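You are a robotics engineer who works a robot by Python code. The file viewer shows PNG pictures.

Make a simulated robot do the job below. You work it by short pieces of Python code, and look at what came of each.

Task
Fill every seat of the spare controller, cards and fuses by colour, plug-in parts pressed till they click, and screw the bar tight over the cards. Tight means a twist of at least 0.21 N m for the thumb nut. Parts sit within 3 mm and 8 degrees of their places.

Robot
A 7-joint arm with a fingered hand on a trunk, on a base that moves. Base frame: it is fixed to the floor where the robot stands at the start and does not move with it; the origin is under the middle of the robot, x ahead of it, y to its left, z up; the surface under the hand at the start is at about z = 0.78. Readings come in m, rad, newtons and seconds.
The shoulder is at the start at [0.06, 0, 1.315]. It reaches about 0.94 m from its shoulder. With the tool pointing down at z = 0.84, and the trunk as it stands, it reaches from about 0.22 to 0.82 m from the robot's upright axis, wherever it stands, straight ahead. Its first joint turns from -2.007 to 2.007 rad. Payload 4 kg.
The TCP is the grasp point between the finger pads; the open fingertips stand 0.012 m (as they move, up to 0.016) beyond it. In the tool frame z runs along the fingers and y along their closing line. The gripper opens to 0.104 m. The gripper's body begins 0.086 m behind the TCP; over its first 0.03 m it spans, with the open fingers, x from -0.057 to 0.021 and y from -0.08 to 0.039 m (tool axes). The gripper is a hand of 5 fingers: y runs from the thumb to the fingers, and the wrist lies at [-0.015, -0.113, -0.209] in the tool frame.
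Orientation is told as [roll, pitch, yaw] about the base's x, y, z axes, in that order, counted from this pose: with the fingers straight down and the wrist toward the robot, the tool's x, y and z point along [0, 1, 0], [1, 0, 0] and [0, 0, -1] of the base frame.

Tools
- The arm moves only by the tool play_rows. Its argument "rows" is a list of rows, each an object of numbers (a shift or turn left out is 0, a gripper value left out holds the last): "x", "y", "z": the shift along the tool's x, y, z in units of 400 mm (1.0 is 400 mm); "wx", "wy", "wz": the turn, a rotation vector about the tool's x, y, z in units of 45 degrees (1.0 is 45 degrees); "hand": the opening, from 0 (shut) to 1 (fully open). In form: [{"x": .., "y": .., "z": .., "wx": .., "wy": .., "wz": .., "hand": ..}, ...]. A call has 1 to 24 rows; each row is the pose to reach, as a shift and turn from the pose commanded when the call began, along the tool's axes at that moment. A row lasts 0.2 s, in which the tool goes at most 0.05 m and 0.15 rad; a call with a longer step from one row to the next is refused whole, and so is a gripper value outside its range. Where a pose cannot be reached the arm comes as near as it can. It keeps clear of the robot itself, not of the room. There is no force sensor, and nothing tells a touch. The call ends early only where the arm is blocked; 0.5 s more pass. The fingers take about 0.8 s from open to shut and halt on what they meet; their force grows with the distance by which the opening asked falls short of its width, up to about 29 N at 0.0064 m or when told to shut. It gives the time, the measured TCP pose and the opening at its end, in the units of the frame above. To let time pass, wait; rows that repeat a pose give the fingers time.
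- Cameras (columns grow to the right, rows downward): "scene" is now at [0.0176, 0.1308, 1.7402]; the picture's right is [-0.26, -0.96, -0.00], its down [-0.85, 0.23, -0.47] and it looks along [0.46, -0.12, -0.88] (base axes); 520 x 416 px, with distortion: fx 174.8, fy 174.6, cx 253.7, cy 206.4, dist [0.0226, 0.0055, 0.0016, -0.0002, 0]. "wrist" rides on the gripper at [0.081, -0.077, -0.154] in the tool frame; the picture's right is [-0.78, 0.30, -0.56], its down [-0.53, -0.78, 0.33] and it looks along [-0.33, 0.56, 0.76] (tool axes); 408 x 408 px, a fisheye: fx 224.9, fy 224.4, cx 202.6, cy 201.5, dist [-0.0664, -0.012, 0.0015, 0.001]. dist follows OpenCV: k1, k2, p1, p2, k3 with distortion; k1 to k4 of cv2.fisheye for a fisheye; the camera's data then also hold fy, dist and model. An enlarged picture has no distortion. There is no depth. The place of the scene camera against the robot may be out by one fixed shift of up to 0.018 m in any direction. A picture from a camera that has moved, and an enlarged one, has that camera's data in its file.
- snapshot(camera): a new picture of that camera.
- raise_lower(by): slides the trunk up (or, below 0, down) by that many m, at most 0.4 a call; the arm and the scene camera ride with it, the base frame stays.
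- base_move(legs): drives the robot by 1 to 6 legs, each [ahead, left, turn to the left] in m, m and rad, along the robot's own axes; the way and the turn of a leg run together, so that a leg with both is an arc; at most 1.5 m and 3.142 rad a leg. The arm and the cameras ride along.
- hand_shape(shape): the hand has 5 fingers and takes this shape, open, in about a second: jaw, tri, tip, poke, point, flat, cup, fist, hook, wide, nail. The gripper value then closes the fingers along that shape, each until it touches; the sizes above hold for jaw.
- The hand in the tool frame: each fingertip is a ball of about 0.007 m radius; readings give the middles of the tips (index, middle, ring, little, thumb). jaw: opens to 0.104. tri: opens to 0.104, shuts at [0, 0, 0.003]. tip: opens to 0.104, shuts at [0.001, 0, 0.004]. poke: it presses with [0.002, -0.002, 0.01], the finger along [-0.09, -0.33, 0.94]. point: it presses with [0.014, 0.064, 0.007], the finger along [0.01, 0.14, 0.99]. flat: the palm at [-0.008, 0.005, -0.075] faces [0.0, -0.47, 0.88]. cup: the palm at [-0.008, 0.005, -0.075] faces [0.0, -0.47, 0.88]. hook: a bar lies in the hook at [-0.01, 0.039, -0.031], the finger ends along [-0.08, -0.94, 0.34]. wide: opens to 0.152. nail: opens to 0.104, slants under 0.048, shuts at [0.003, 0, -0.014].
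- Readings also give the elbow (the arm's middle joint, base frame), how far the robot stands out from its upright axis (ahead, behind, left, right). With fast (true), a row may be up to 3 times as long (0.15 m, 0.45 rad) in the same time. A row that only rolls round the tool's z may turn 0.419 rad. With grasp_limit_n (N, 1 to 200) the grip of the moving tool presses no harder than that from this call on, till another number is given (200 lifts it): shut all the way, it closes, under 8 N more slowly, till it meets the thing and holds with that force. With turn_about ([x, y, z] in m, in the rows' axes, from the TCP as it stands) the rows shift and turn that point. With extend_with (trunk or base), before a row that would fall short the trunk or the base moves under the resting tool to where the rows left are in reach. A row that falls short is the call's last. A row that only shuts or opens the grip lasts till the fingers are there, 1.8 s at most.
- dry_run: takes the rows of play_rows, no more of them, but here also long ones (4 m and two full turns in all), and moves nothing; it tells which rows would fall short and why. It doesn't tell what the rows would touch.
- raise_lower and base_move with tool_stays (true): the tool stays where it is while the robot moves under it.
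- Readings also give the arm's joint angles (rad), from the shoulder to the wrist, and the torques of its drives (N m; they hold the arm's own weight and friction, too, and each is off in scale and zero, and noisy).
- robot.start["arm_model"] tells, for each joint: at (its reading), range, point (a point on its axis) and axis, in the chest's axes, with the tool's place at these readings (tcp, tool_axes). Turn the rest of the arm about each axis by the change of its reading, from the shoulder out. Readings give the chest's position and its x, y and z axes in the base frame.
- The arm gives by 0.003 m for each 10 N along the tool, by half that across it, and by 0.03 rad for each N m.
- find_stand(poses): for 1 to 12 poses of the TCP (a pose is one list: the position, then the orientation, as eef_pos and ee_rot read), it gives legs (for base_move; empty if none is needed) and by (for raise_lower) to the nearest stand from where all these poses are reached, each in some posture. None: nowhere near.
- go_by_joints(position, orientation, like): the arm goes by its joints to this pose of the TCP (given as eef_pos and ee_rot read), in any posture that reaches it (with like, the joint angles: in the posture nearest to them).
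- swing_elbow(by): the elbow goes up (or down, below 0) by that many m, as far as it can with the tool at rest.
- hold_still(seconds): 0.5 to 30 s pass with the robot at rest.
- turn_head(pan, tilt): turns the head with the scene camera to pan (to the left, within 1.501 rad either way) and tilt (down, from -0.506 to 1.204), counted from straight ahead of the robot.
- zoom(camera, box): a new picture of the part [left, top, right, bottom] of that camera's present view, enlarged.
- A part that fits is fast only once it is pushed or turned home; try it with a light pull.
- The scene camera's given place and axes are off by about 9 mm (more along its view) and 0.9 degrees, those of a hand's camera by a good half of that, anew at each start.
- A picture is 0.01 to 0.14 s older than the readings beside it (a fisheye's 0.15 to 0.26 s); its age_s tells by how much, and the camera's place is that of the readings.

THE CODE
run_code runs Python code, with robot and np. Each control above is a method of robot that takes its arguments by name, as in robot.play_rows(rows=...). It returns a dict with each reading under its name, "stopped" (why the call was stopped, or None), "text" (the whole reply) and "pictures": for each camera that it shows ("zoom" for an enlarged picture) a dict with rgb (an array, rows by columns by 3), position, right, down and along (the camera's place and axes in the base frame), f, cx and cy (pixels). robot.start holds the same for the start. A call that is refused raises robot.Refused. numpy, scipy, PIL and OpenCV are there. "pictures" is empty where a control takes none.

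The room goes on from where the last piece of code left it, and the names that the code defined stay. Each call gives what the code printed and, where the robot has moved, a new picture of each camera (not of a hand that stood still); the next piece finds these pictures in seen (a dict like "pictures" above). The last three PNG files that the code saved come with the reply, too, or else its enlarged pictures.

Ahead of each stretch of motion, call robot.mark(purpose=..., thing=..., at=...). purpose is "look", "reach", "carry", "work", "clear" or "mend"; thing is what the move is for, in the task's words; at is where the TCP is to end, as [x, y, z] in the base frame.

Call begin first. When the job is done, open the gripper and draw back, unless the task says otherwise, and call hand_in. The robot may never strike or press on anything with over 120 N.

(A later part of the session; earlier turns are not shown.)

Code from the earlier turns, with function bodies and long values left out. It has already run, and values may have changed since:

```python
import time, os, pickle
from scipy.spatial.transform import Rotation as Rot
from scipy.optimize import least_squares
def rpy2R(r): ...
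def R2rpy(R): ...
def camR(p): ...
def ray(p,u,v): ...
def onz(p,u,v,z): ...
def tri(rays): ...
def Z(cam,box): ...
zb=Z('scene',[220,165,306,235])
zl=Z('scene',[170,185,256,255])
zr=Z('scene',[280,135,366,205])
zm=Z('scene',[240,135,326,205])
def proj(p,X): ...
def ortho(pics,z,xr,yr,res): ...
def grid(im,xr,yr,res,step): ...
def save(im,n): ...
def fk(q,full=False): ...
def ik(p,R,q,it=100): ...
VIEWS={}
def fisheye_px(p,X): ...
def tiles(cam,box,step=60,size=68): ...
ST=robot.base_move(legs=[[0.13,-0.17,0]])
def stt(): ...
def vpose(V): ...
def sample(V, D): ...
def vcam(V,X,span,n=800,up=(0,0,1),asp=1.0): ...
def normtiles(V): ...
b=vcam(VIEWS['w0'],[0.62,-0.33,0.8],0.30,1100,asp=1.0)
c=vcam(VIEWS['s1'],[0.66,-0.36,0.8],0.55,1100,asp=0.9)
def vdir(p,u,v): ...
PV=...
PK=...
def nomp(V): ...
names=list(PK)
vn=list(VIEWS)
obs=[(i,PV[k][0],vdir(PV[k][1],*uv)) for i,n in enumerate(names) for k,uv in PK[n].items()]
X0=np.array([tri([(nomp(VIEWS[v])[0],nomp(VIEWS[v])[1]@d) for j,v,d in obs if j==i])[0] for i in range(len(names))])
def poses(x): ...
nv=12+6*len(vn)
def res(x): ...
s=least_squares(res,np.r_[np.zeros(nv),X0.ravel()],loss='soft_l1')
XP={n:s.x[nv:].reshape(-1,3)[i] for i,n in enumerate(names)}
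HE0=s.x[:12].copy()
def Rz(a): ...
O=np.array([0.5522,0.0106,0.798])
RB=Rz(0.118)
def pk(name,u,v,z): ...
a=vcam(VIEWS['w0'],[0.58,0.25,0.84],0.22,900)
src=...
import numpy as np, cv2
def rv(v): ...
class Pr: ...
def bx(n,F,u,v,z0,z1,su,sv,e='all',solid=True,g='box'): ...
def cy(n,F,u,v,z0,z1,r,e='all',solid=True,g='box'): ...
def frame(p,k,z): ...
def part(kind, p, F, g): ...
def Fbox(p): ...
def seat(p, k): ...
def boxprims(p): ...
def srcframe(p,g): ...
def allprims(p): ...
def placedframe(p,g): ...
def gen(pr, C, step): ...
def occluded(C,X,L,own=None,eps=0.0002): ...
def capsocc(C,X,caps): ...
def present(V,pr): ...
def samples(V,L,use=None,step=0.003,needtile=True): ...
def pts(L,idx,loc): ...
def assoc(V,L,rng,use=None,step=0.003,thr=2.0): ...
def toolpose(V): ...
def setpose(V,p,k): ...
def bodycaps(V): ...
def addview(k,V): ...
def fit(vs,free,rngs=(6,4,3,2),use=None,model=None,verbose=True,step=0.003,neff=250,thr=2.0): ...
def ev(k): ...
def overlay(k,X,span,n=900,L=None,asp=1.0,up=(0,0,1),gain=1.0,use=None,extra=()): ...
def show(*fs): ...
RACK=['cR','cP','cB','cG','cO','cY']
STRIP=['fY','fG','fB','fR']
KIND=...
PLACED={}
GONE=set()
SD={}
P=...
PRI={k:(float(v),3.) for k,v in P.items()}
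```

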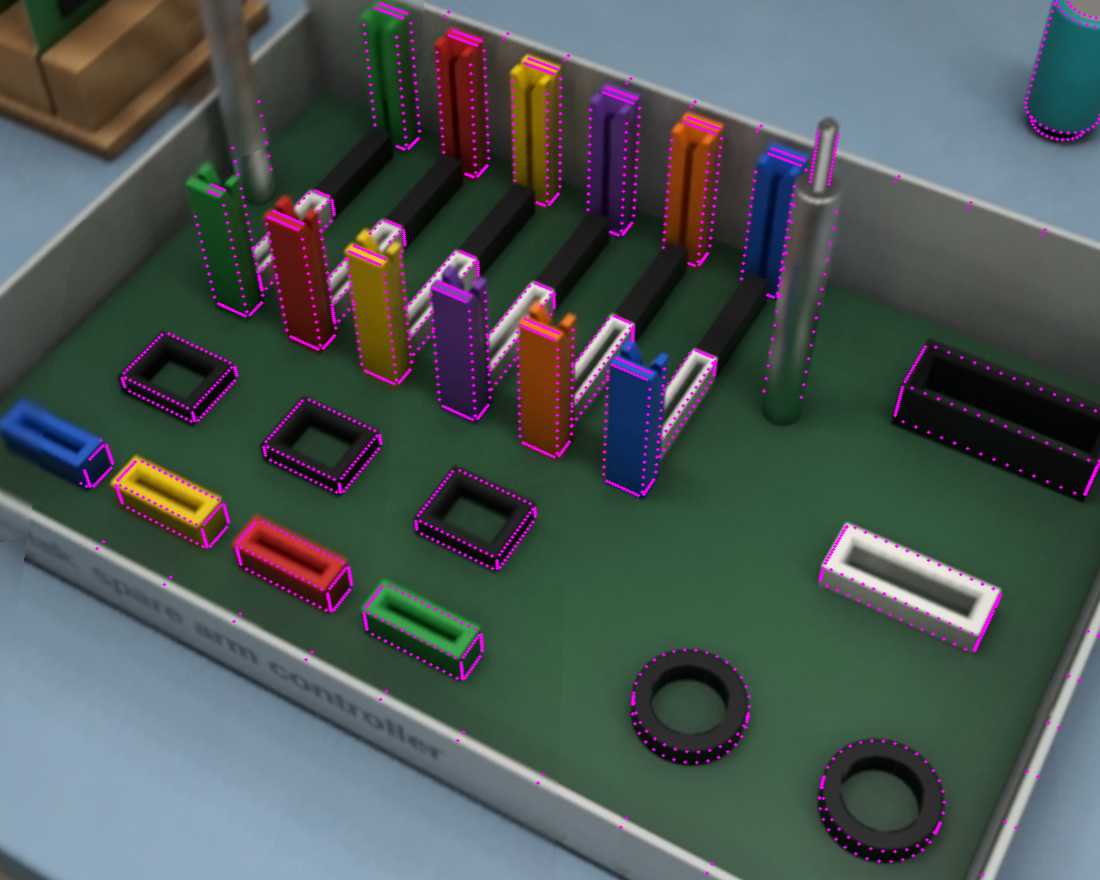

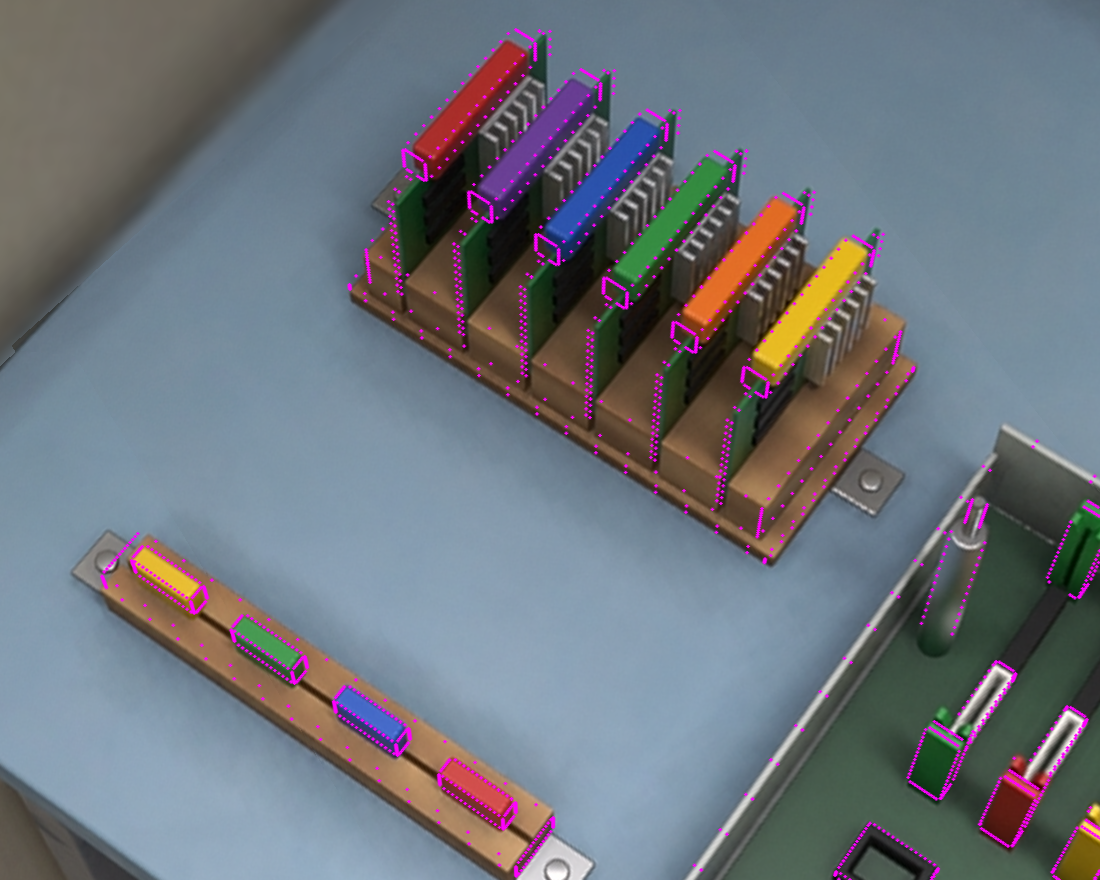

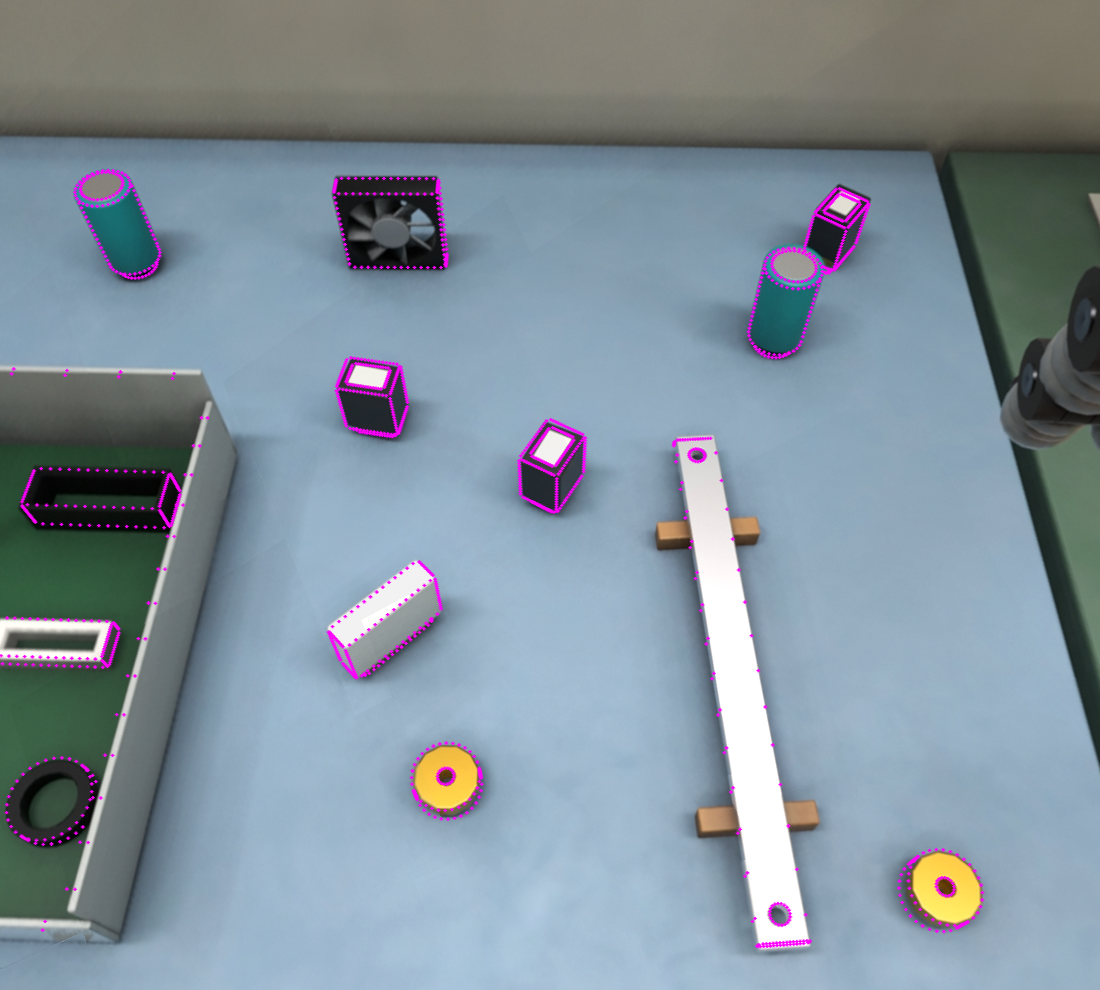

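```python
P['cd_tu']=66.;PRI['cd_tu']=(66,3);P['cd_u']=100.;P['f_v']=198.;P['f_h']=18.;PRI['f_h']=(18,4);PRI['f_v']=(198,5);P['nut_r']=13.5;P['rel_u']=20.;P['rel_v']=26.
FIXED={'st_u','st_c','cb_1','cb_h','cb_w','cd_su','cd_sv','cd_sz0','cd_sz1','cd_sl','cd_ku','cd_kh','cd_kl','cd_h','fu_h','fu_fu','fu_fv','rel_lz','cap1a','cap2a','nut1a','nut2a'}|{g+s_ for g in STRIP for s_ in 'ab'}
def allfree(vs): return [k for k in P if k not in FIXED and not ('_e' in k and k[-1].isdigit() and k.split('_e')[0] in VIEWS and k.split('_e')[0] not in vs)]
t=time.time(); vs=list(VIEWS)
fit(vs,allfree(vs),rngs=(4,3,2,2,1.5),neff=1000); print(time.time()-t)
show(*[k for k in allfree(vs)])
save(overlay('w0',[0.5,-0.05,0.81],0.36,1100,asp=0.8),'a.png');save(overlay('s1',[0.5,0.29,0.8],0.45,1100,asp=0.8),'b.png');save(overlay('w0',[0.62,-0.33,0.8],0.30,1100),'c.png')
print(Rot.from_matrix(nomp(VIEWS['w1'])[1]@nomp(VIEWS['w0'])[1].T).as_rotvec(),nomp(VIEWS['w1'])[0]-nomp(VIEWS['w0'])[0])
print(Rot.from_matrix(nomp(VIEWS['s1'])[1]@nomp(VIEWS['s0'])[1].T).as_rotvec(),nomp(VIEWS['s1'])[0]-nomp(VIEWS['s0'])[0])
print(ST['pictures'].keys(), VIEWS['w1']['full']['position'],VIEWS['w1']['tiles'][0]['position'],VIEWS['w1']['tiles'][-1]['position'])
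```

```text
w0 n=2454/2516 med=0.24 s0 n=3691/3749 med=0.21 w1 n=1233/1268 med=0.22 s1 n=3662/3706 med=0.19
18.02109956741333
bx=552.10(1.30)  by=10.53(1.22)  bz=797.91(2.87)  ba=121.17(2.55)  tz=783.44(2.91)  cp=32.18(0.08)  g_u=57.18(0.19)  g_t=3.73(0.22)  g_h=59.74(0.30)  g_w=14.10(0.13)  g_i=46.49(0.21)  cw_0=-43.53(0.69)  cw_1=0.90(0.33)  cw_h=11.39(0.32)  cw_w=9.18(0.18)  rs_u=-93.27(0.30)  rs_v=-44.98(0.23)  rs_p=60.26(0.21)  rs_h=8.42(0.34)  rs_su=24.65(0.26)  rs_sv=30.84(0.26)  fs_u=-138.61(0.37)  fs_v=-54.16(0.27)  fs_p=48.26(0.17)  fs_h=13.54(0.38)  fs_su=12.55(0.22)  fs_sv=34.61(0.29)  ws_u=-49.64(0.29)  ws_v=-175.81(0.44)  ws_h=9.71(0.38)  ws_su=19.17(0.24)  ws_sv=51.22(0.33)  ns_u=25.36(0.28)  ns_v=-178.93(0.44)  ns_h=19.17(0.32)  ns_su=24.89(0.28)  ns_sv=66.95(0.29)  cs_u=-120.43(0.36)  cs_v=-196.19(0.48)  cs_p=60.48(0.25)  cs_h=8.70(0.39)  cs_r=17.02(0.09)  st_v=110.66(0.30)  st_h=101.50(3.00)  st_r=7.06(0.18)  sp_h=124.00(3.00)  sp_r=1.26(0.23)  w_t=2.88(0.17)  w_u0=-171.21(0.77)  w_u1=70.48(0.88)  w_v0=-231.29(0.56)  w_v1=130.64(0.46)  w_hb=55.12(1.00)  w_hf=20.80(1.69)  w_hs=35.00(0.47)  rel_u=21.49(0.15)  rel_v=27.42(0.20)  rel_hb=31.08(0.37)  rel_h=39.02(0.31)  rel_lu=12.57(0.26)  rel_lv=18.62(0.34)  rel_fu=18.92(0.43)  rel_fv=25.57(0.51)  cap_hb=52.02(0.34)  cap_h=59.56(0.34)  cap_e=0.89(0.22)  cap_r=15.77(0.08)  cap_lr=12.01(0.13)  cap_fr=14.77(0.23)  fan_h=56.80(0.33)  fan_u=15.68(0.39)  fan_v=57.64(0.28)  wh_hb=32.10(0.49)  wh_h=42.86(0.54)  wh_u=13.54(0.20)  wh_v=49.39(0.32)  wh_fu=7.79(0.55)  wh_fv=41.73(1.16)  nut_h=13.07(0.48)  nut_r=13.32(0.08)  nut_hr=3.60(0.14)  bar_h=0.14(0.35)  bar_top=17.09(0.58)  bar_u=19.68(0.18)  bar_v=244.88(0.69)  bar_hv=110.61(0.36)  bar_hr=3.84(0.15)  fu_hb=18.82(1.20)  fu_u=8.58(0.41)  fu_v=28.26(0.60)  cd_th=13.67(0.80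)  cd_tu=63.40(0.62)  cd_tv=11.22(0.25)  cd_pz=12.38(1.17)  cd_u=101.77(1.12)  cd_v=2.15(0.37)  kx=567.52(1.98)  ky=306.15(1.77)  ka=124.06(3.65)  k_top=108.33(1.02)  k_p=32.20(0.26)  k_bh=7.39(1.14)  k_bu=111.16(1.24)  k_bv=216.89(0.91)  k_h=38.41(1.34)  k_u=103.26(1.14)  k_v=200.61(0.84)  fx=357.77(1.96)  fy=280.75(1.86)  fa=122.74(4.97)  f_top=37.66(1.47)  f_p=50.43(0.53)  f_h=18.02(1.57)  f_u=30.01(0.65)  f_v=201.14(0.93)  rel1x=681.22(0.94)  rel1y=-279.65(0.93)  rel1a=-82.79(11.34)  rel2x=651.10(0.91)  rel2y=-378.86(0.90)  rel2a=1278.51(8.54)  rel3x=848.89(1.22)  rel3y=-519.97(1.13)  rel3a=1084.50(10.78)  cap1x=777.06(1.17)  cap1y=-104.84(1.13)  cap2x=773.36(1.07)  cap2y=-489.10(1.02)  fanx=804.43(1.06)  fany=-260.34(1.02)  fana=147.42(9.97)  whx=555.06(0.94)  why=-317.72(0.92)  wha=901.45(6.07)  nut1x=492.93(0.96)  nut1y=-357.10(0.96)  nut2x=479.20(1.10)  nut2y=-564.52(1.10)  barx=565.87(0.98)  bary=-474.30(0.95)  bara=-1356.00(2.72)  cRx=0.21(0.62)  cRy=-0.21(0.69)  cRa=2.45(11.67)  cRb=0.33(9.16)  cPx=0.16(0.60)  cPy=-0.07(0.51)  cPa=0.90(11.45)  cPb=-0.42(9.20)  cBx=0.11(0.60)  cBy=-0.13(0.39)  cBa=1.20(11.56)  cBb=-0.44(9.29)  cGx=0.18(0.62)  cGy=-0.11(0.39)  cGa=-1.15(11.34)  cGb=-0.80(9.37)  cOx=-0.02(0.61)  cOy=-0.12(0.50)  cOa=1.17(10.93)  cOb=-0.11(9.41)  cYx=-0.14(0.63)  cYy=-0.17(0.68)  cYa=3.03(10.71)  cYb=0.55(9.51)  fYx=0.13(0.58)  fYy=0.19(0.81)  fGx=0.36(0.51)  fGy=0.15(0.61)  fBx=0.29(0.50)  fBy=0.21(0.59)  fRx=0.40(0.58)  fRy=0.17(0.81)  hew0=0.83(1.85)  hes0=-1.44(2.43)  hew1=-0.54(1.54)  hes1=-2.18(2.62)  hew2=0.98(2.24)  hes2=-3.49(3.19)  hew3=-4.79(2.51)  hes3=-0.82(2.66)  hew4=0.34(2.26)  hes4=-4.34(2.67)  hew5=0.17(2.66)  hes5=10.89(2.98)  w0_e0=0.16(0.51)  w0_e1=-0.82(0.51)  w0_e2=0.10(0.48)  w0_e3=-0.57(2.04)  w0_e4=-0.06(2.05)  w0_e5=-1.19(2.04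)  s0_e0=0.05(0.89)  s0_e1=0.04(0.87)  s0_e2=0.13(0.82)  s0_e3=0.89(2.13)  s0_e4=0.03(2.16)  s0_e5=-0.10(2.09)  w1_e0=-0.11(0.50)  w1_e1=0.79(0.50)  w1_e2=-0.10(0.48)  w1_e3=0.26(2.05)  w1_e4=1.11(2.09)  w1_e5=0.42(2.04)  s1_e0=-0.04(0.89)  s1_e1=-0.03(0.87)  s1_e2=-0.10(0.82)  s1_e3=-0.10(2.13)  s1_e4=-0.17(2.17)  s1_e5=-0.58(2.09)
[ 0.0011  0.0003 -0.0032] [ 0.1309 -0.1755  0.0007]
[ 0.0002  0.0001 -0.003 ] [ 0.1317 -0.1717  0.    ]
dict_keys([]) [ 0.3676 -0.4225  1.2215] [ 0.3676 -0.4225  1.2215] [ 0.3676 -0.4225  1.2215]
at 2 s; pictures: a.png, b.png, c.png
```

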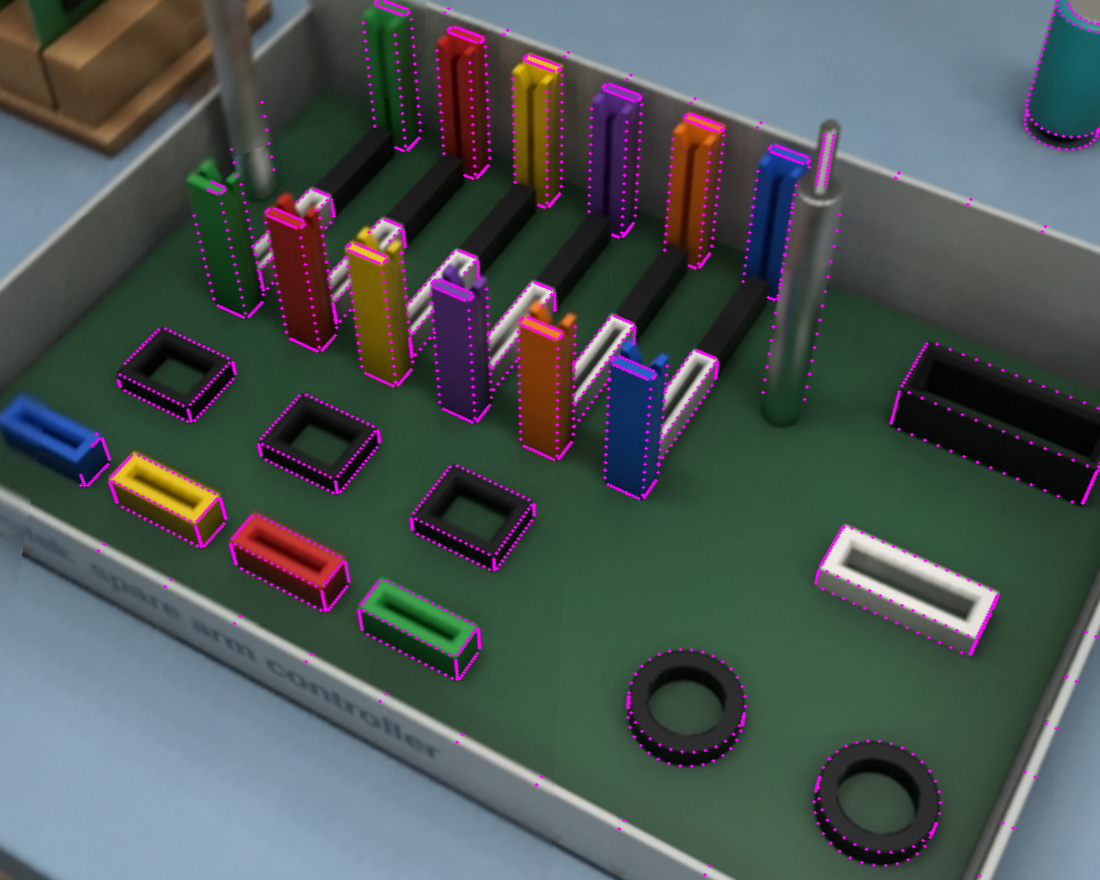

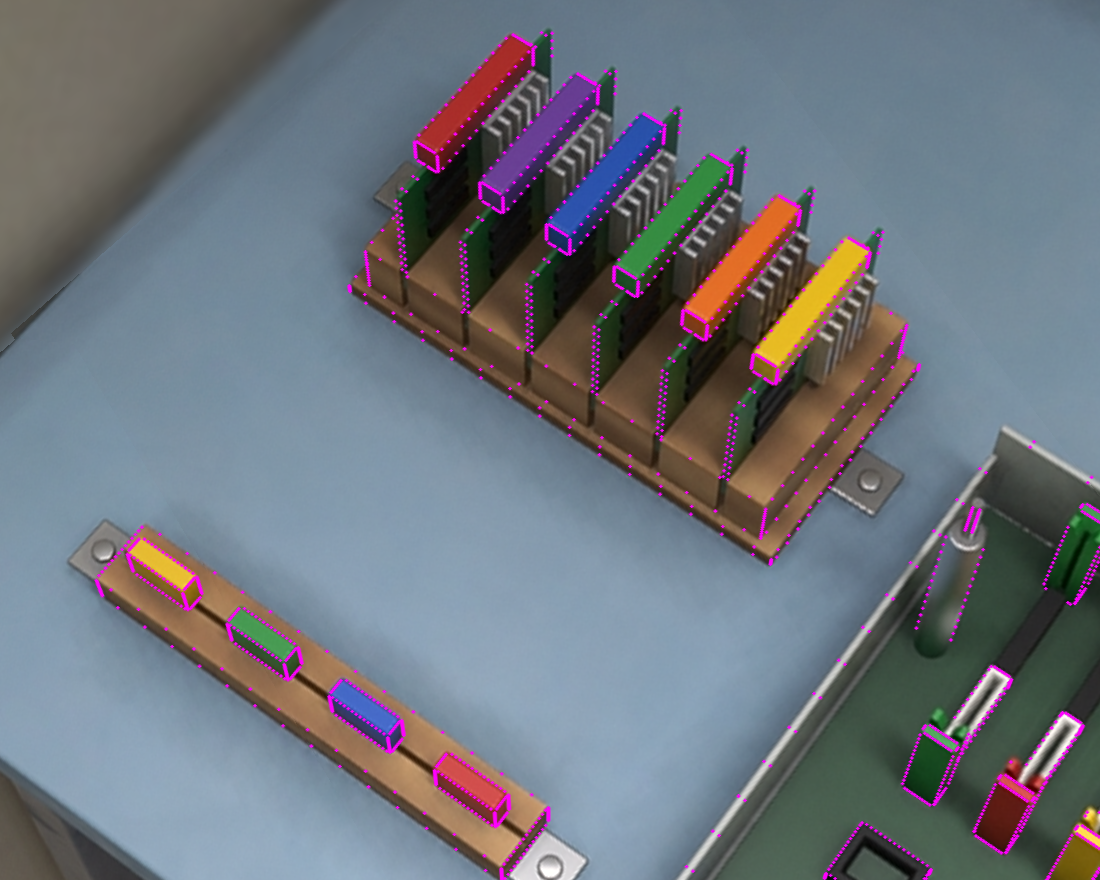

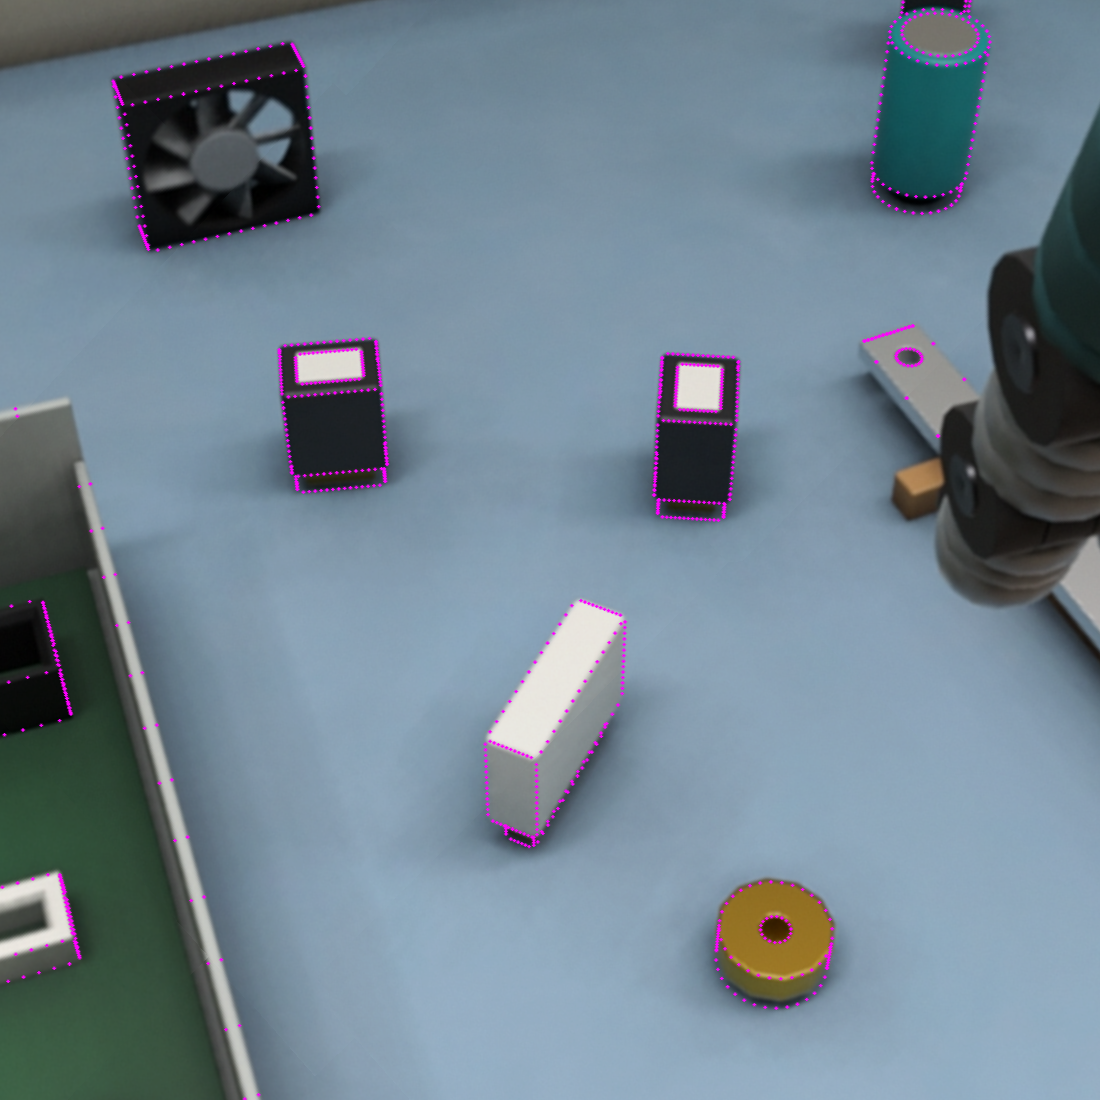

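```python
for k_,v_ in dict(rel_fu=15,rel_fv=21,cap_fr=12,bar_h=6,sp_r=3).items(): P[k_]=float(v_);PRI[k_]=(v_,0.5)
FIXED|={'rel_fu','rel_fv','cap_fr','bar_h','sp_r'}
robot.mark(purpose='reach',thing='fan',at=[0.804,-0.26,0.828])
ST=robot.hand_shape(shape='tri'); print(ST['text'])
```

```text
time: 3.0
eef_pos: [0.4432, -0.5031, 1.0664]
ee_rot: [0.001, 0.004, -0.003]
finger_gap: 0.1025
shape: tri
fingertips: [[0.0071, 0.0578, 0.0036], [-0.0096, 0.0587, 0.0039], [-0.0253, -0.007, -0.0495], [-0.0366, -0.0085, -0.056], [-0.0003, -0.0593, 0.0022]]
joint angles: [1.18, 0.667, -0.009, 2.018, -1.831, -0.621, 0.787]
joint torques: [0.09, -13.42, 0.65, -5.48, 0.22, -0.58, -0.2]
elbow: [0.2714, -0.3704, 1.5912]
trunk travel left (down, up): [-0.895, 0.095]
robot x, y, heading: [0.129, -0.1715, -0.005]
stands out: [0.389, 0.276, 0.276, 0.404]
chest position: [0.1319, -0.1723, 1.3151]
chest axes: [[1.0, -0.003, -0.0006], [0.003, 1.0, 0.0007], [0.0006, -0.0007, 1.0]]
head pan, tilt: [-0.265, 1.077]
at 3 s; pictures: scene, wrist
```

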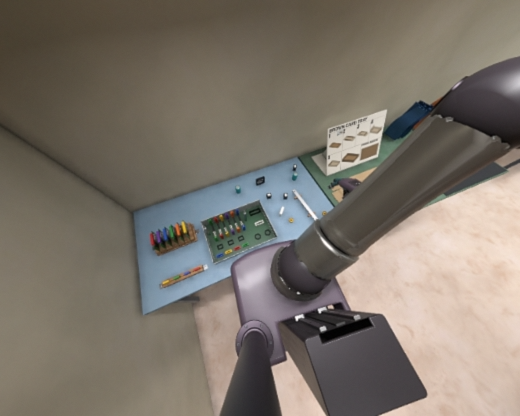

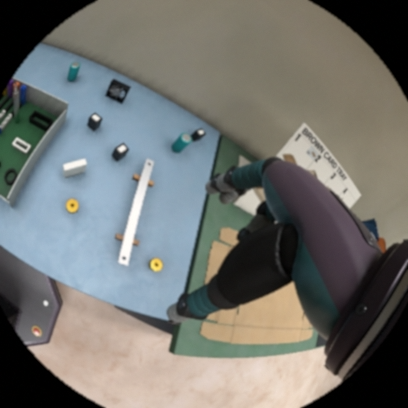

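```python
print(seen['wrist']['position'],seen['wrist']['along'],seen['wrist']['right'],VIEWS['w1']['full']['along'],VIEWS['w1']['full']['right'])
def wtiles(full,Xs,size=68):
    uv=fisheye_px(full,np.array(Xs)); boxes=[]; cam='wrist' if full['model']=='fisheye' else 'scene'
    W,H=(408,408) if cam=='wrist' else (520,416); sx,sy=(size,size) if cam=='wrist' else (size*1.25,size)
    c_=(np.array(Xs)-np.array(full['position']))@camR(full)
    ok=(c_[:,2]/np.linalg.norm(c_,axis=1)>0.55)&(uv[:,0]>4)&(uv[:,0]<W-4)&(uv[:,1]>4)&(uv[:,1]<H-4)
    uv=uv[ok]; out=[]
    while len(uv):
        best=None
        u0=uv[np.argmin(uv[:,0]+uv[:,1]*1.01)]
        for du in np.linspace(8,sx-8,7):
            for dv in np.linspace(8,sy-8,7):
                l=np.clip(u0[0]-du,0,W-sx);t_=np.clip(u0[1]-dv,0,H-sy)
                m=(uv[:,0]>l+3.9)&(uv[:,0]<l+sx-3.9)&(uv[:,1]>t_+3.9)&(uv[:,1]<t_+sy-3.9)
                if best is None or m.sum()>best[0].sum(): best=(m,l,t_)
        m,l,t_=best; uv=uv[~m]
        try: out.append(Z(cam,[float(l),float(t_),float(l+sx),float(t_+sy)]))
        except robot.Refused as e: print('ref',e)
    return out
def blob(X,r): 
    return [np.array(X)+np.array(d)*r for d in [(0,0,0),(1,0,0),(-1,0,0),(0,1,0),(0,-1,0),(0,0,1),(0,0,-1)]]
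def newview(k,Xs,cam='wrist',size=68):
    full=robot.snapshot(camera=cam)['pictures'][cam]
    V=dict(cam=cam,full=full,tiles=wtiles(full,Xs,size),st=stt()); addview(k,V); return V
def tipsW(V):
    T,Rt=V.get('T',toolpose(V)); return [T+Rt@np.array(f) for f in V['st']['fingertips']]
T,Rt=np.array(ST['eef_pos']),rpy2R(ST['ee_rot']); ft=[T+Rt@np.array(f) for f in ST['fingertips']]
V=newview('w2',blob(ft[0],0.015)+blob(ft[1],0.015)+blob(ft[4],0.015))
def ballov(k,i,span=0.05,n=500,r=0.007):
    V=VIEWS[k];X=tipsW(V)[i];im=overlay(k,X,span,n,L=[],gain=1.5,extra=[X]);p=PV['last'][1]
    for j in (0,1,4):
        Y=tipsW(V)[j];u,v=proj(p,Y)[0];cv2.circle(im,(int(u),int(v)),int(r*p['f']/np.linalg.norm(Y-p['position'])),(255,0,255),1)
    return im
save(np.hstack([ballov('w2',0),ballov('w2',4)]),'a.png')
```

```text
[ 0.3674 -0.4222  1.2216] [ 0.5537 -0.3349 -0.7624] [ 0.2938 -0.7782  0.5551] [ 0.5535 -0.3345 -0.7626] [ 0.294  -0.7783  0.5548]
at 3 s; pictures: a.png
```

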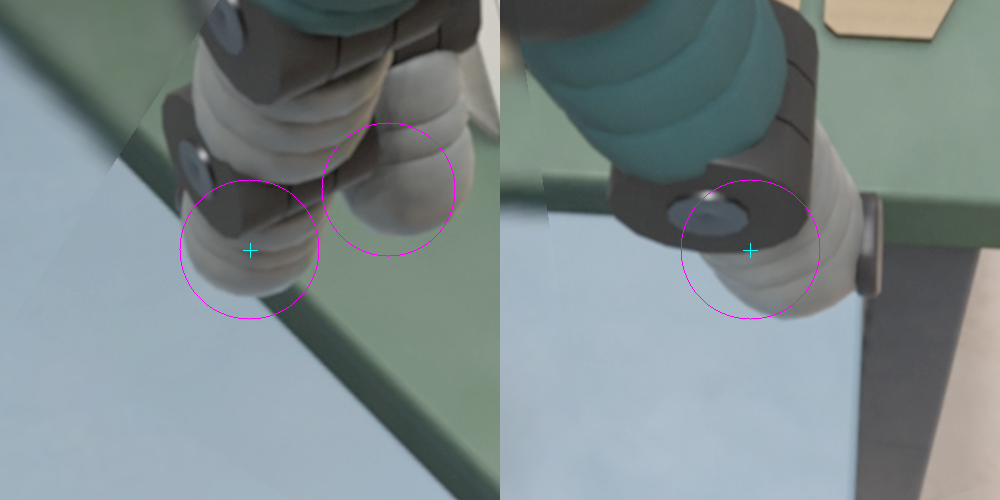

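```python
src2=r'''
def pv(pos,yaw,hand=None,roll=0.,pitch=0.): return np.r_[pos,roll,pitch,yaw,CMD[6] if hand is None else hand]
def plan(wps,v=0.22,w=0.65,blend=0.04,acc=0.6,wacc=2.0):
    Q=[CMD.copy()]+[np.array(q,float) for q in wps]
    vs=list(v) if np.ndim(v) else [v]*len(wps)
    ln=lambda a,b:max(np.linalg.norm(a[:3]-b[:3]),0.08*np.linalg.norm(a[3:6]-b[3:6]),1e-6)
    bl=list(blend) if np.ndim(blend) else [blend]*(len(wps)-1)
    D=[Q[0]];Vm=[];cur=Q[0]
    for i in range(1,len(Q)):
        if i<len(Q)-1:
            l0=ln(Q[i-1],Q[i]);l1=ln(Q[i],Q[i+1])
            a=Q[i]+(Q[i-1]-Q[i])*min(bl[i-1]/l0,0.5 if i>1 else 0.9);b=Q[i]+(Q[i+1]-Q[i])*min(bl[i-1]/l1,0.5 if i<len(Q)-2 else 0.9)
        else: a=b=Q[i]
        for s in np.linspace(0,1,61)[1:]: D.append(cur+(a-cur)*s);Vm.append(vs[i-1])
        if i<len(Q)-1:
            for s in np.linspace(0,1,41)[1:]: D.append((1-s)**2*a+2*s*(1-s)*Q[i]+s*s*b);Vm.append(vs[i-1]*(1-s)+vs[i]*s)
        cur=b
    D=np.array(D);dp=np.linalg.norm(np.diff(D[:,:3],axis=0),axis=1);dr=np.linalg.norm(np.diff(D[:,3:6],axis=0),axis=1)
    ds=np.maximum(np.maximum(dp,dr*acc/wacc),1e-9);vm=ds/np.maximum(np.maximum(dp/np.array(Vm),dr/w),1e-9)
    u=np.r_[0,np.minimum(vm[:-1],vm[1:]),0]
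    for i in range(1,len(u)): u[i]=min(u[i],np.sqrt(u[i-1]**2+2*acc*ds[i-1]))
    for i in range(len(u)-2,-1,-1): u[i]=min(u[i],np.sqrt(u[i+1]**2+2*acc*ds[i]))
    T=np.r_[0,np.cumsum(2*ds/np.maximum(u[:-1]+u[1:],1e-6))];n=max(int(np.ceil(T[-1]/0.2-0.05)),1)
    return np.array([[np.interp(t,T,D[:,j]) for j in range(7)] for t in np.linspace(0,T[-1],n+1)[1:]])
def torows(Q,c):
    Rc=rpy2R(c[3:6]);rows=[]
    for q in Q:
        d=(q[:3]-c[:3])@Rc/0.4;r=Rot.from_matrix(Rc.T@rpy2R(q[3:6])).as_rotvec()/(np.pi/4)
        rows.append(dict(x=float(d[0]),y=float(d[1]),z=float(d[2]),wx=float(r[0]),wy=float(r[1]),wz=float(r[2]),hand=float(np.clip(q[6],0,1))))
    return rows
def dry(Q):
    Q=np.array(Q);Q=Q[np.unique(np.linspace(0,len(Q)-1,min(len(Q),24)).round().astype(int))]
    r=robot.dry_run(rows=torows(Q,CMD));return r['text']
LOG=[]
def rep(tag=''):
    e=np.array(ST['eef_pos']);er=Rot.from_matrix(rpy2R(ST['ee_rot'])@rpy2R(CMD[3:6]).T).as_rotvec()
    LOG.append((tag,CMD.copy(),stt()))
    print(tag,'t=%.1f'%ST['time'],'pos',e,'d(mm)',np.round((e-CMD[:3])*1e3,1),'drot',np.round(er*1e3,0),'gap',ST['finger_gap'],'stop',ST['stopped'],'\n   q',np.round(ST['joint angles'],2),'tau',np.array(ST['joint torques']))
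def play(Q,tag='',**kw):
    global ST,CMD
    Q=np.array(Q,float);n=int(np.ceil(len(Q)/24))
    for ch in np.array_split(Q,n):
        ST=robot.play_rows(rows=torows(ch,CMD),**kw);CMD=ch[-1].copy()
        if ST['stopped'] or 'short' in ST['text']:
            print('!!!',ST['text']);rep(tag);raise RuntimeError('stopped')
    rep(tag)
def go(wps,tag='',check=False,kw={},**k):
    Q=plan(wps,**k)
    if check:
        t=dry(Q);print('dry:',t)
    play(Q,tag,**kw)
def grip(h,tag='grip',**kw):
    q=CMD.copy();q[6]=h;play([q],tag,**kw)
def modelpts(groups,L=None):
    L=allprims(P) if L is None else L;out=[]
    for pr in L:
        if (pr.g in groups or pr.n in groups) and pr.g not in GONE:
            n=[max(2,int(h*2/0.02)+2) for h in pr.h]
            g=np.stack(np.meshgrid(*[np.linspace(-1,1,m) for m in n]),-1).reshape(-1,3)
            out+=list(pr.c+(g*pr.h)@pr.R.T)
    return out
SEATS=['rs0','rs1','rs2','fs0','fs1','fs2','fs3','ws0','ns0','cs0','cs1','st0','st1','sp0','sp1']+['gp%d%d'%(i,s) for i in range(6) for s in (-1,1)]+['cw%d'%i for i in range(6)]
def tippts(r=0.01):
    T,Rt=np.array(ST['eef_pos']),rpy2R(ST['ee_rot']);return sum([blob(T+Rt@np.array(ST['fingertips'][i]),r) for i in (0,1,4)],[])
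'''
open('lib2.py','w').write(src2); exec(src2)
CMD=np.array([0.4430,-0.5025,1.0668,0,0,-0.003,1.0])
robot.mark(purpose='reach',thing='white plug',at=[0.555,-0.318,0.818])
Q=plan([pv([0.52,-0.37,0.955],0.5,0.55)]); print(len(Q)); print(dry(np.r_[Q,[pv([0.555,-0.318,0.818],0.9,0.3)]]))
play(Q,'way')
t=time.time()
V=newview('w3',modelpts(['wh','rel1','rel2','fan','cap1','nut1','ns0','ws0','cs0','cs1','rs0','fs0','st0','sp0','gp5-1','gp51','gp4-1','gp41'])+tippts())
print(len(V['tiles']),time.time()-t)
fit(['w3'],ev('w3'),rngs=(10,6,4,2));show(*ev('w3'))
save(overlay('w3',[0.58,-0.25,0.8],0.45,1100),'a.png')
```

```text
7
every row is in reach
fingertips at the last pose, as now bent (base frame): [[0.584, -0.266, 0.816], [0.598, -0.276, 0.814], [0.57, -0.338, 0.868], [0.578, -0.347, 0.874], [0.518, -0.363, 0.816]]
way t=5.7 pos [ 0.5186 -0.3693  0.9555] d(mm) [-1.4  0.7  0.5] drot [-0.  2. -3.] gap 0.0564 stop None 
   q [ 1.01  0.99  0.18  1.98 -1.69 -0.49  0.32] tau [  0.41 -14.84   2.24  -2.1    0.03  -0.84  -0.23]
16 10.841382026672363
w3 n=1675/1708 med=0.41
w3_e0=1.29(0.20)  w3_e1=1.09(0.15)  w3_e2=-1.26(0.23)  w3_e3=0.65(0.73)  w3_e4=1.16(0.90)  w3_e5=-1.54(0.45)
at 6 s; pictures: scene, wrist, a.png
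```

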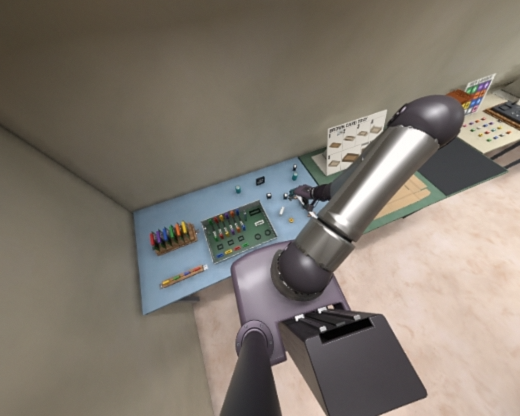

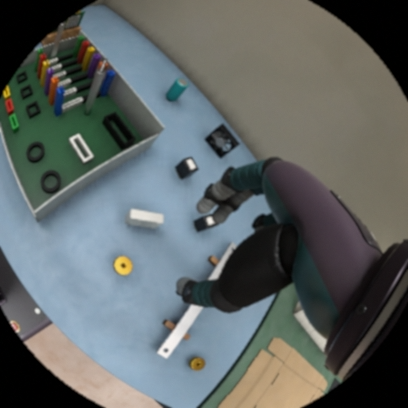

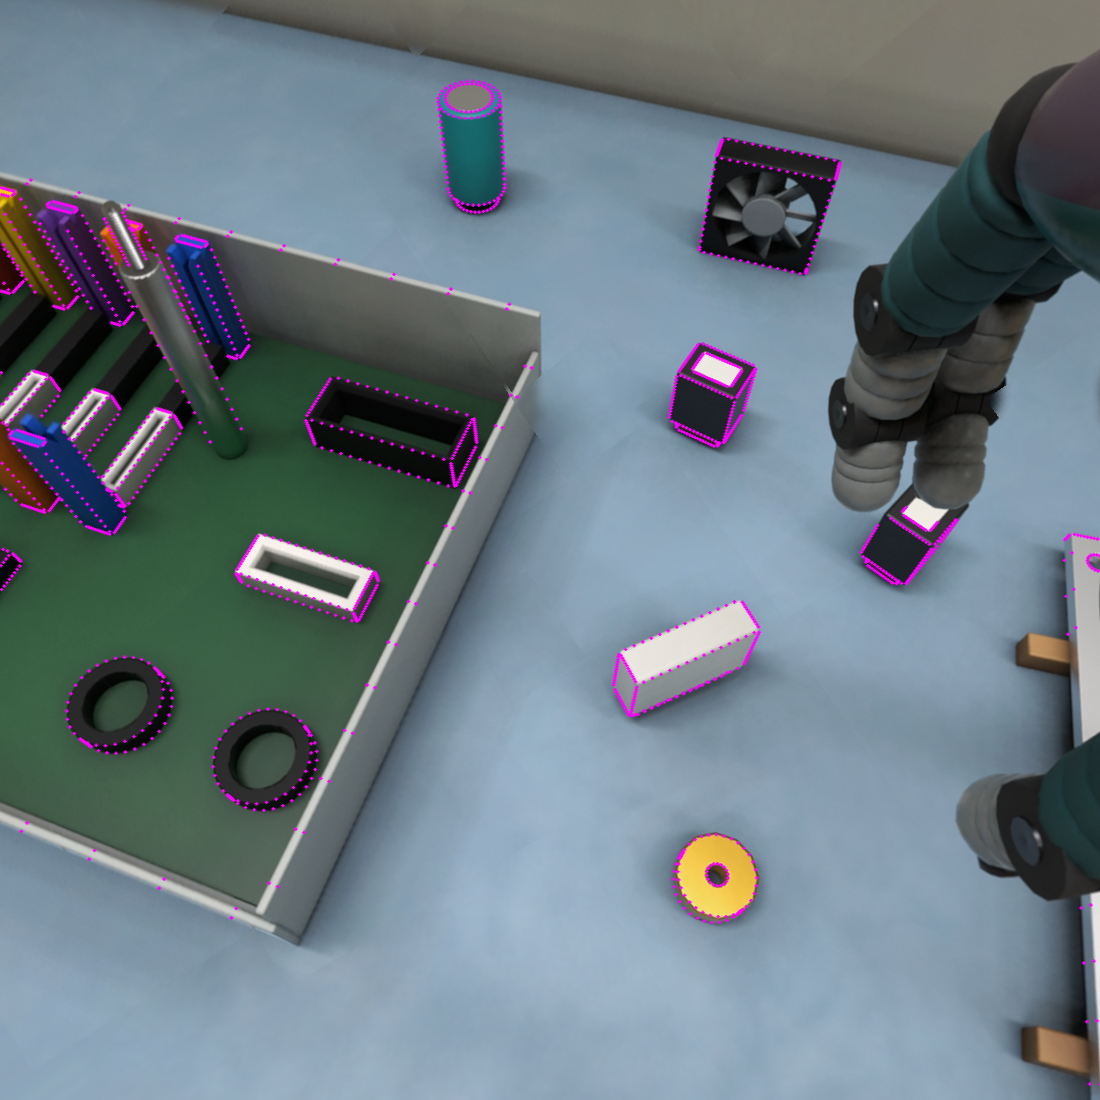

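```python
go([pv([0.5555,-0.318,0.885],0.9,0.34),pv([0.5555,-0.318,0.855],0.9,0.30)],'hover',v=[0.2,0.12],blend=0.03)
V=newview('w4',modelpts(['wh','rel1','rel2','fan','cap1','nut1','ns0','ws0','cs0','cs1','st0','sp0','gp5-1','gp51','gp4-1','gp41'])+tippts())
fit(['w4'],ev('w4'),rngs=(14,8,4,2));show(*ev('w4'))
for k in VIEWS:
    if VIEWS[k]['cam']=='wrist':
        T,Rt=toolpose(VIEWS[k]);C,R=nomp(VIEWS[k]);print(k,(C-T)@Rt,Rot.from_matrix(Rt.T@R).as_rotvec())
save(overlay('w4',[0.58,-0.27,0.8],0.35,1100),'a.png')
save(np.hstack([ballov('w4',0),ballov('w4',4)]),'b.png')
```

```text
hover t=7.4 pos [ 0.5544 -0.3179  0.8541] d(mm) [-1.1  0.1 -0.9] drot [5. 4. 2.] gap 0.0313 stop None 
   q [ 0.81  1.3   0.16  1.7  -1.96 -0.53  0.33] tau [  0.4  -15.86   3.17  -2.16   0.09  -0.7   -0.23]
w4 n=1273/1292 med=0.50
w4_e0=-0.54(0.10)  w4_e1=3.34(0.08)  w4_e2=-1.63(0.19)  w4_e3=1.18(0.66)  w4_e4=3.66(0.78)  w4_e5=0.40(0.38)
w0 [ 0.0831 -0.0767 -0.1539] [-0.6737  0.6703  2.5072]
w1 [ 0.0807 -0.0767 -0.1548] [-0.6738  0.6755  2.5072]
w2 [ 0.0808 -0.0767 -0.1548] [-0.6743  0.6757  2.5072]
w3 [ 0.0819 -0.0755 -0.1547] [-0.6713  0.6723  2.5081]
w4 [ 0.0806 -0.0744 -0.1555] [-0.6735  0.6708  2.5081]
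at 7 s; pictures: scene, wrist, a.png, b.png
```

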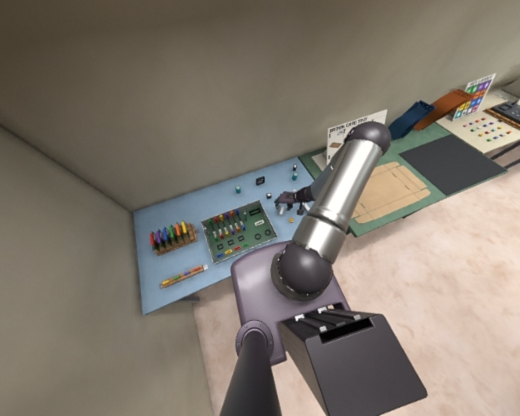

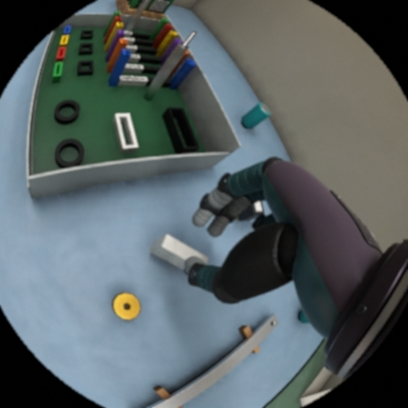

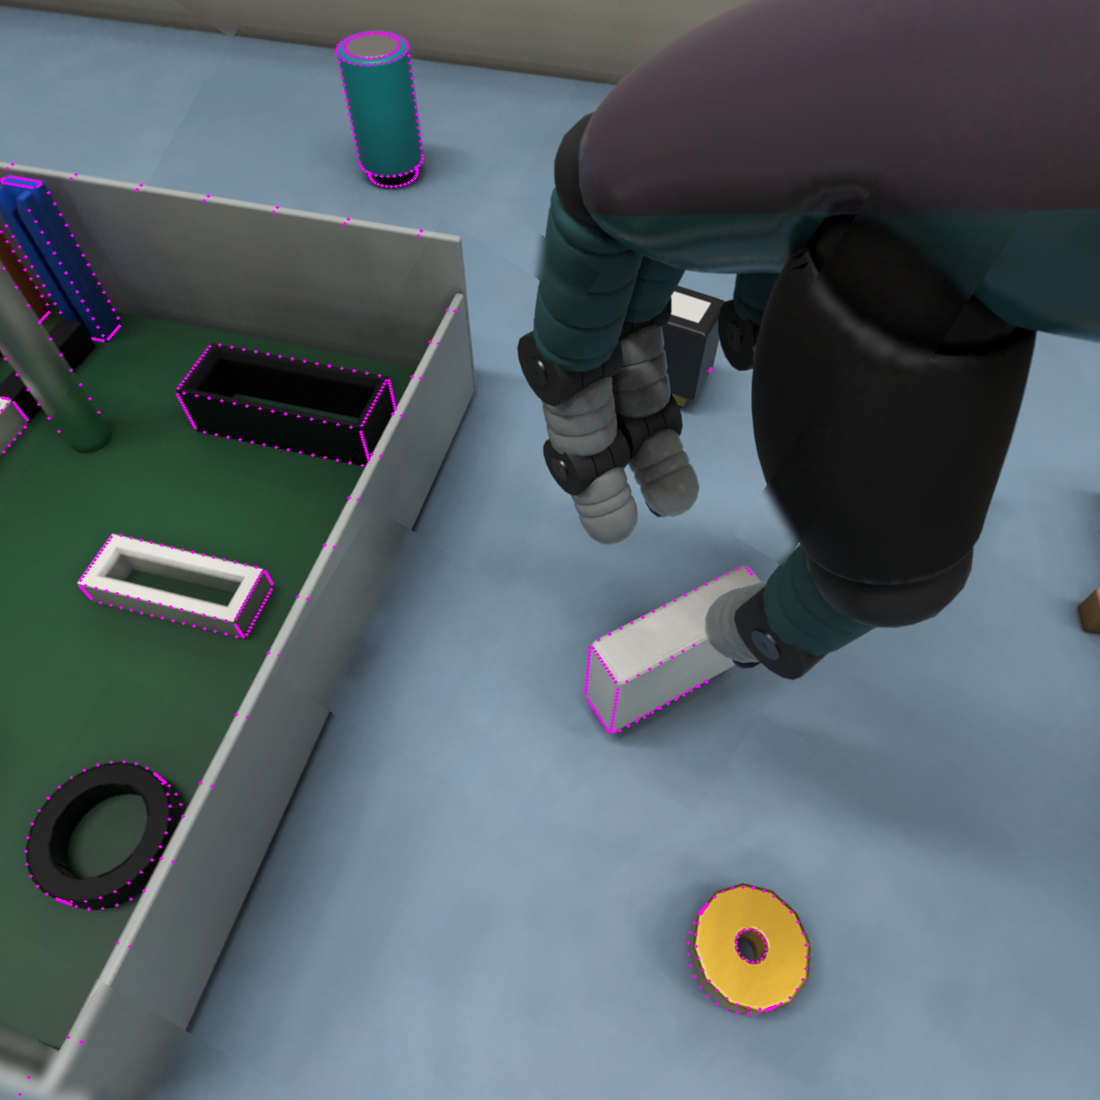

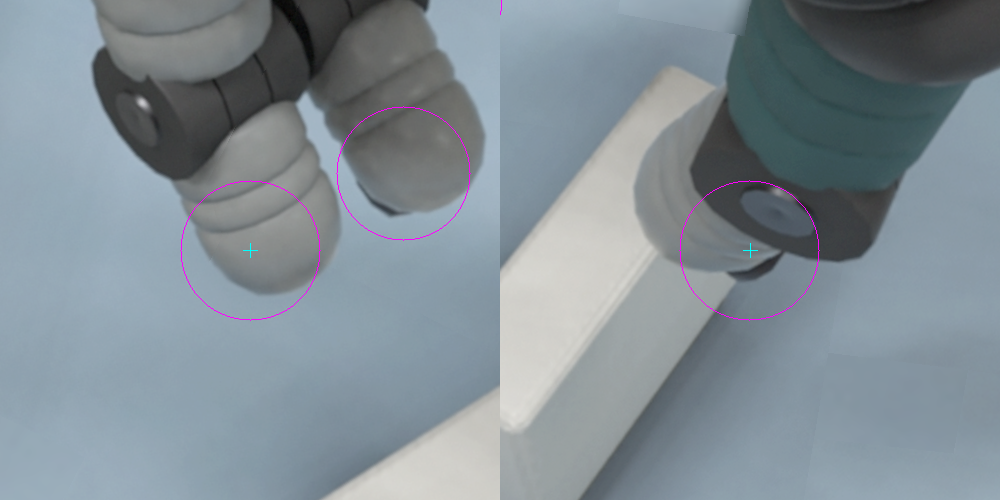

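```python
print(ST['fingertips'])
vs=['w0','s0','w1','s1','w3','w4']
for k in vs:
    if k[0]=='w':
        for i in range(6): PRI[k+'_e%d'%i]=(0.,0.9 if i<3 else 2.)
for i in range(3): PRI['hew%d'%i]=(0,4.)
fit(vs,allfree(vs),rngs=(3,2,2,1.5),neff=1000)
show(*['hew%d'%i for i in range(6)]);show(*['hes%d'%i for i in range(6)])
for k in vs: show(*ev(k))
show('bx','by','bz','ba','tz','cp','st_v','whx','why','wha','wh_h','wh_u','wh_v','wh_hb')
for k in vs:
    if k[0]=='w':
        V=VIEWS[k];T,Rt=toolpose(V);print(k,(V['C']-T)@Rt,Rot.from_matrix(Rt.T@V['R']).as_rotvec())
save(np.hstack([ballov('w4',0),ballov('w4',4)]),'b.png')
save(overlay('w4',tipsW(VIEWS['w4'])[0],0.13,1000,L=[],gain=1.5),'a.png')
```

```text
[[0.0092, 0.0225, 0.0039], [-0.01, 0.0219, 0.0049], [-0.025, -0.0063, -0.0551], [-0.0363, -0.0077, -0.0619], [0.0002, -0.0246, 0.003]]
w0 n=2428/2509 med=0.29 s0 n=3678/3734 med=0.24 w1 n=1191/1228 med=0.25 s1 n=3646/3690 med=0.20 w3 n=1649/1688 med=0.24 w4 n=1258/1286 med=0.29
hew0=1.69(2.01)  hew1=-2.01(1.43)  hew2=2.75(2.62)  hew3=-3.59(1.70)  hew4=0.39(1.36)  hew5=0.46(2.06)
hes0=1.35(2.10)  hes1=-2.62(2.49)  hes2=0.08(3.49)  hes3=0.98(2.52)  hes4=-5.47(2.60)  hes5=10.31(2.94)
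w0_e0=0.13(0.60)  w0_e1=-1.81(0.63)  w0_e2=0.33(0.53)  w0_e3=-1.05(1.09)  w0_e4=-0.59(1.13)  w0_e5=-0.53(1.03)
s0_e0=0.18(0.89)  s0_e1=-0.18(0.87)  s0_e2=0.15(0.82)  s0_e3=0.66(2.13)  s0_e4=-0.05(2.16)  s0_e5=-0.07(2.09)
w1_e0=-0.99(0.61)  w1_e1=1.37(0.60)  w1_e2=0.29(0.54)  w1_e3=-1.08(1.14)  w1_e4=-0.24(1.17)  w1_e5=0.31(1.03)
s1_e0=-0.17(0.89)  s1_e1=0.16(0.87)  s1_e2=-0.14(0.82)  s1_e3=0.16(2.13)  s1_e4=-0.27(2.16)  s1_e5=-0.52(2.09)
w3_e0=0.89(0.49)  w3_e1=-0.42(0.48)  w3_e2=-0.37(0.47)  w3_e3=-0.00(1.06)  w3_e4=0.61(1.08)  w3_e5=-0.77(1.01)
w4_e0=-0.64(0.65)  w4_e1=1.09(0.63)  w4_e2=-0.27(0.54)  w4_e3=0.53(1.11)  w4_e4=1.79(1.09)  w4_e5=0.69(1.01)
bx=553.17(1.04)  by=8.18(0.95)  bz=800.23(3.42)  ba=122.59(2.43)  tz=784.46(3.43)  cp=32.01(0.07)  st_v=110.21(0.25)  whx=556.23(0.77)  why=-318.30(0.74)  wha=902.24(4.01)  wh_h=44.28(0.47)  wh_u=13.53(0.12)  wh_v=49.15(0.23)  wh_hb=31.71(0.32)
w0 [ 0.0803 -0.073  -0.1536] [-0.6771  0.6666  2.5092]
w1 [ 0.0811 -0.0741 -0.1545] [-0.6767  0.6715  2.5085]
w3 [ 0.08   -0.0712 -0.1539] [-0.6729  0.6676  2.5111]
w4 [ 0.0803 -0.0703 -0.1549] [-0.6725  0.6666  2.5106]
at 7 s; pictures: b.png, a.png
```

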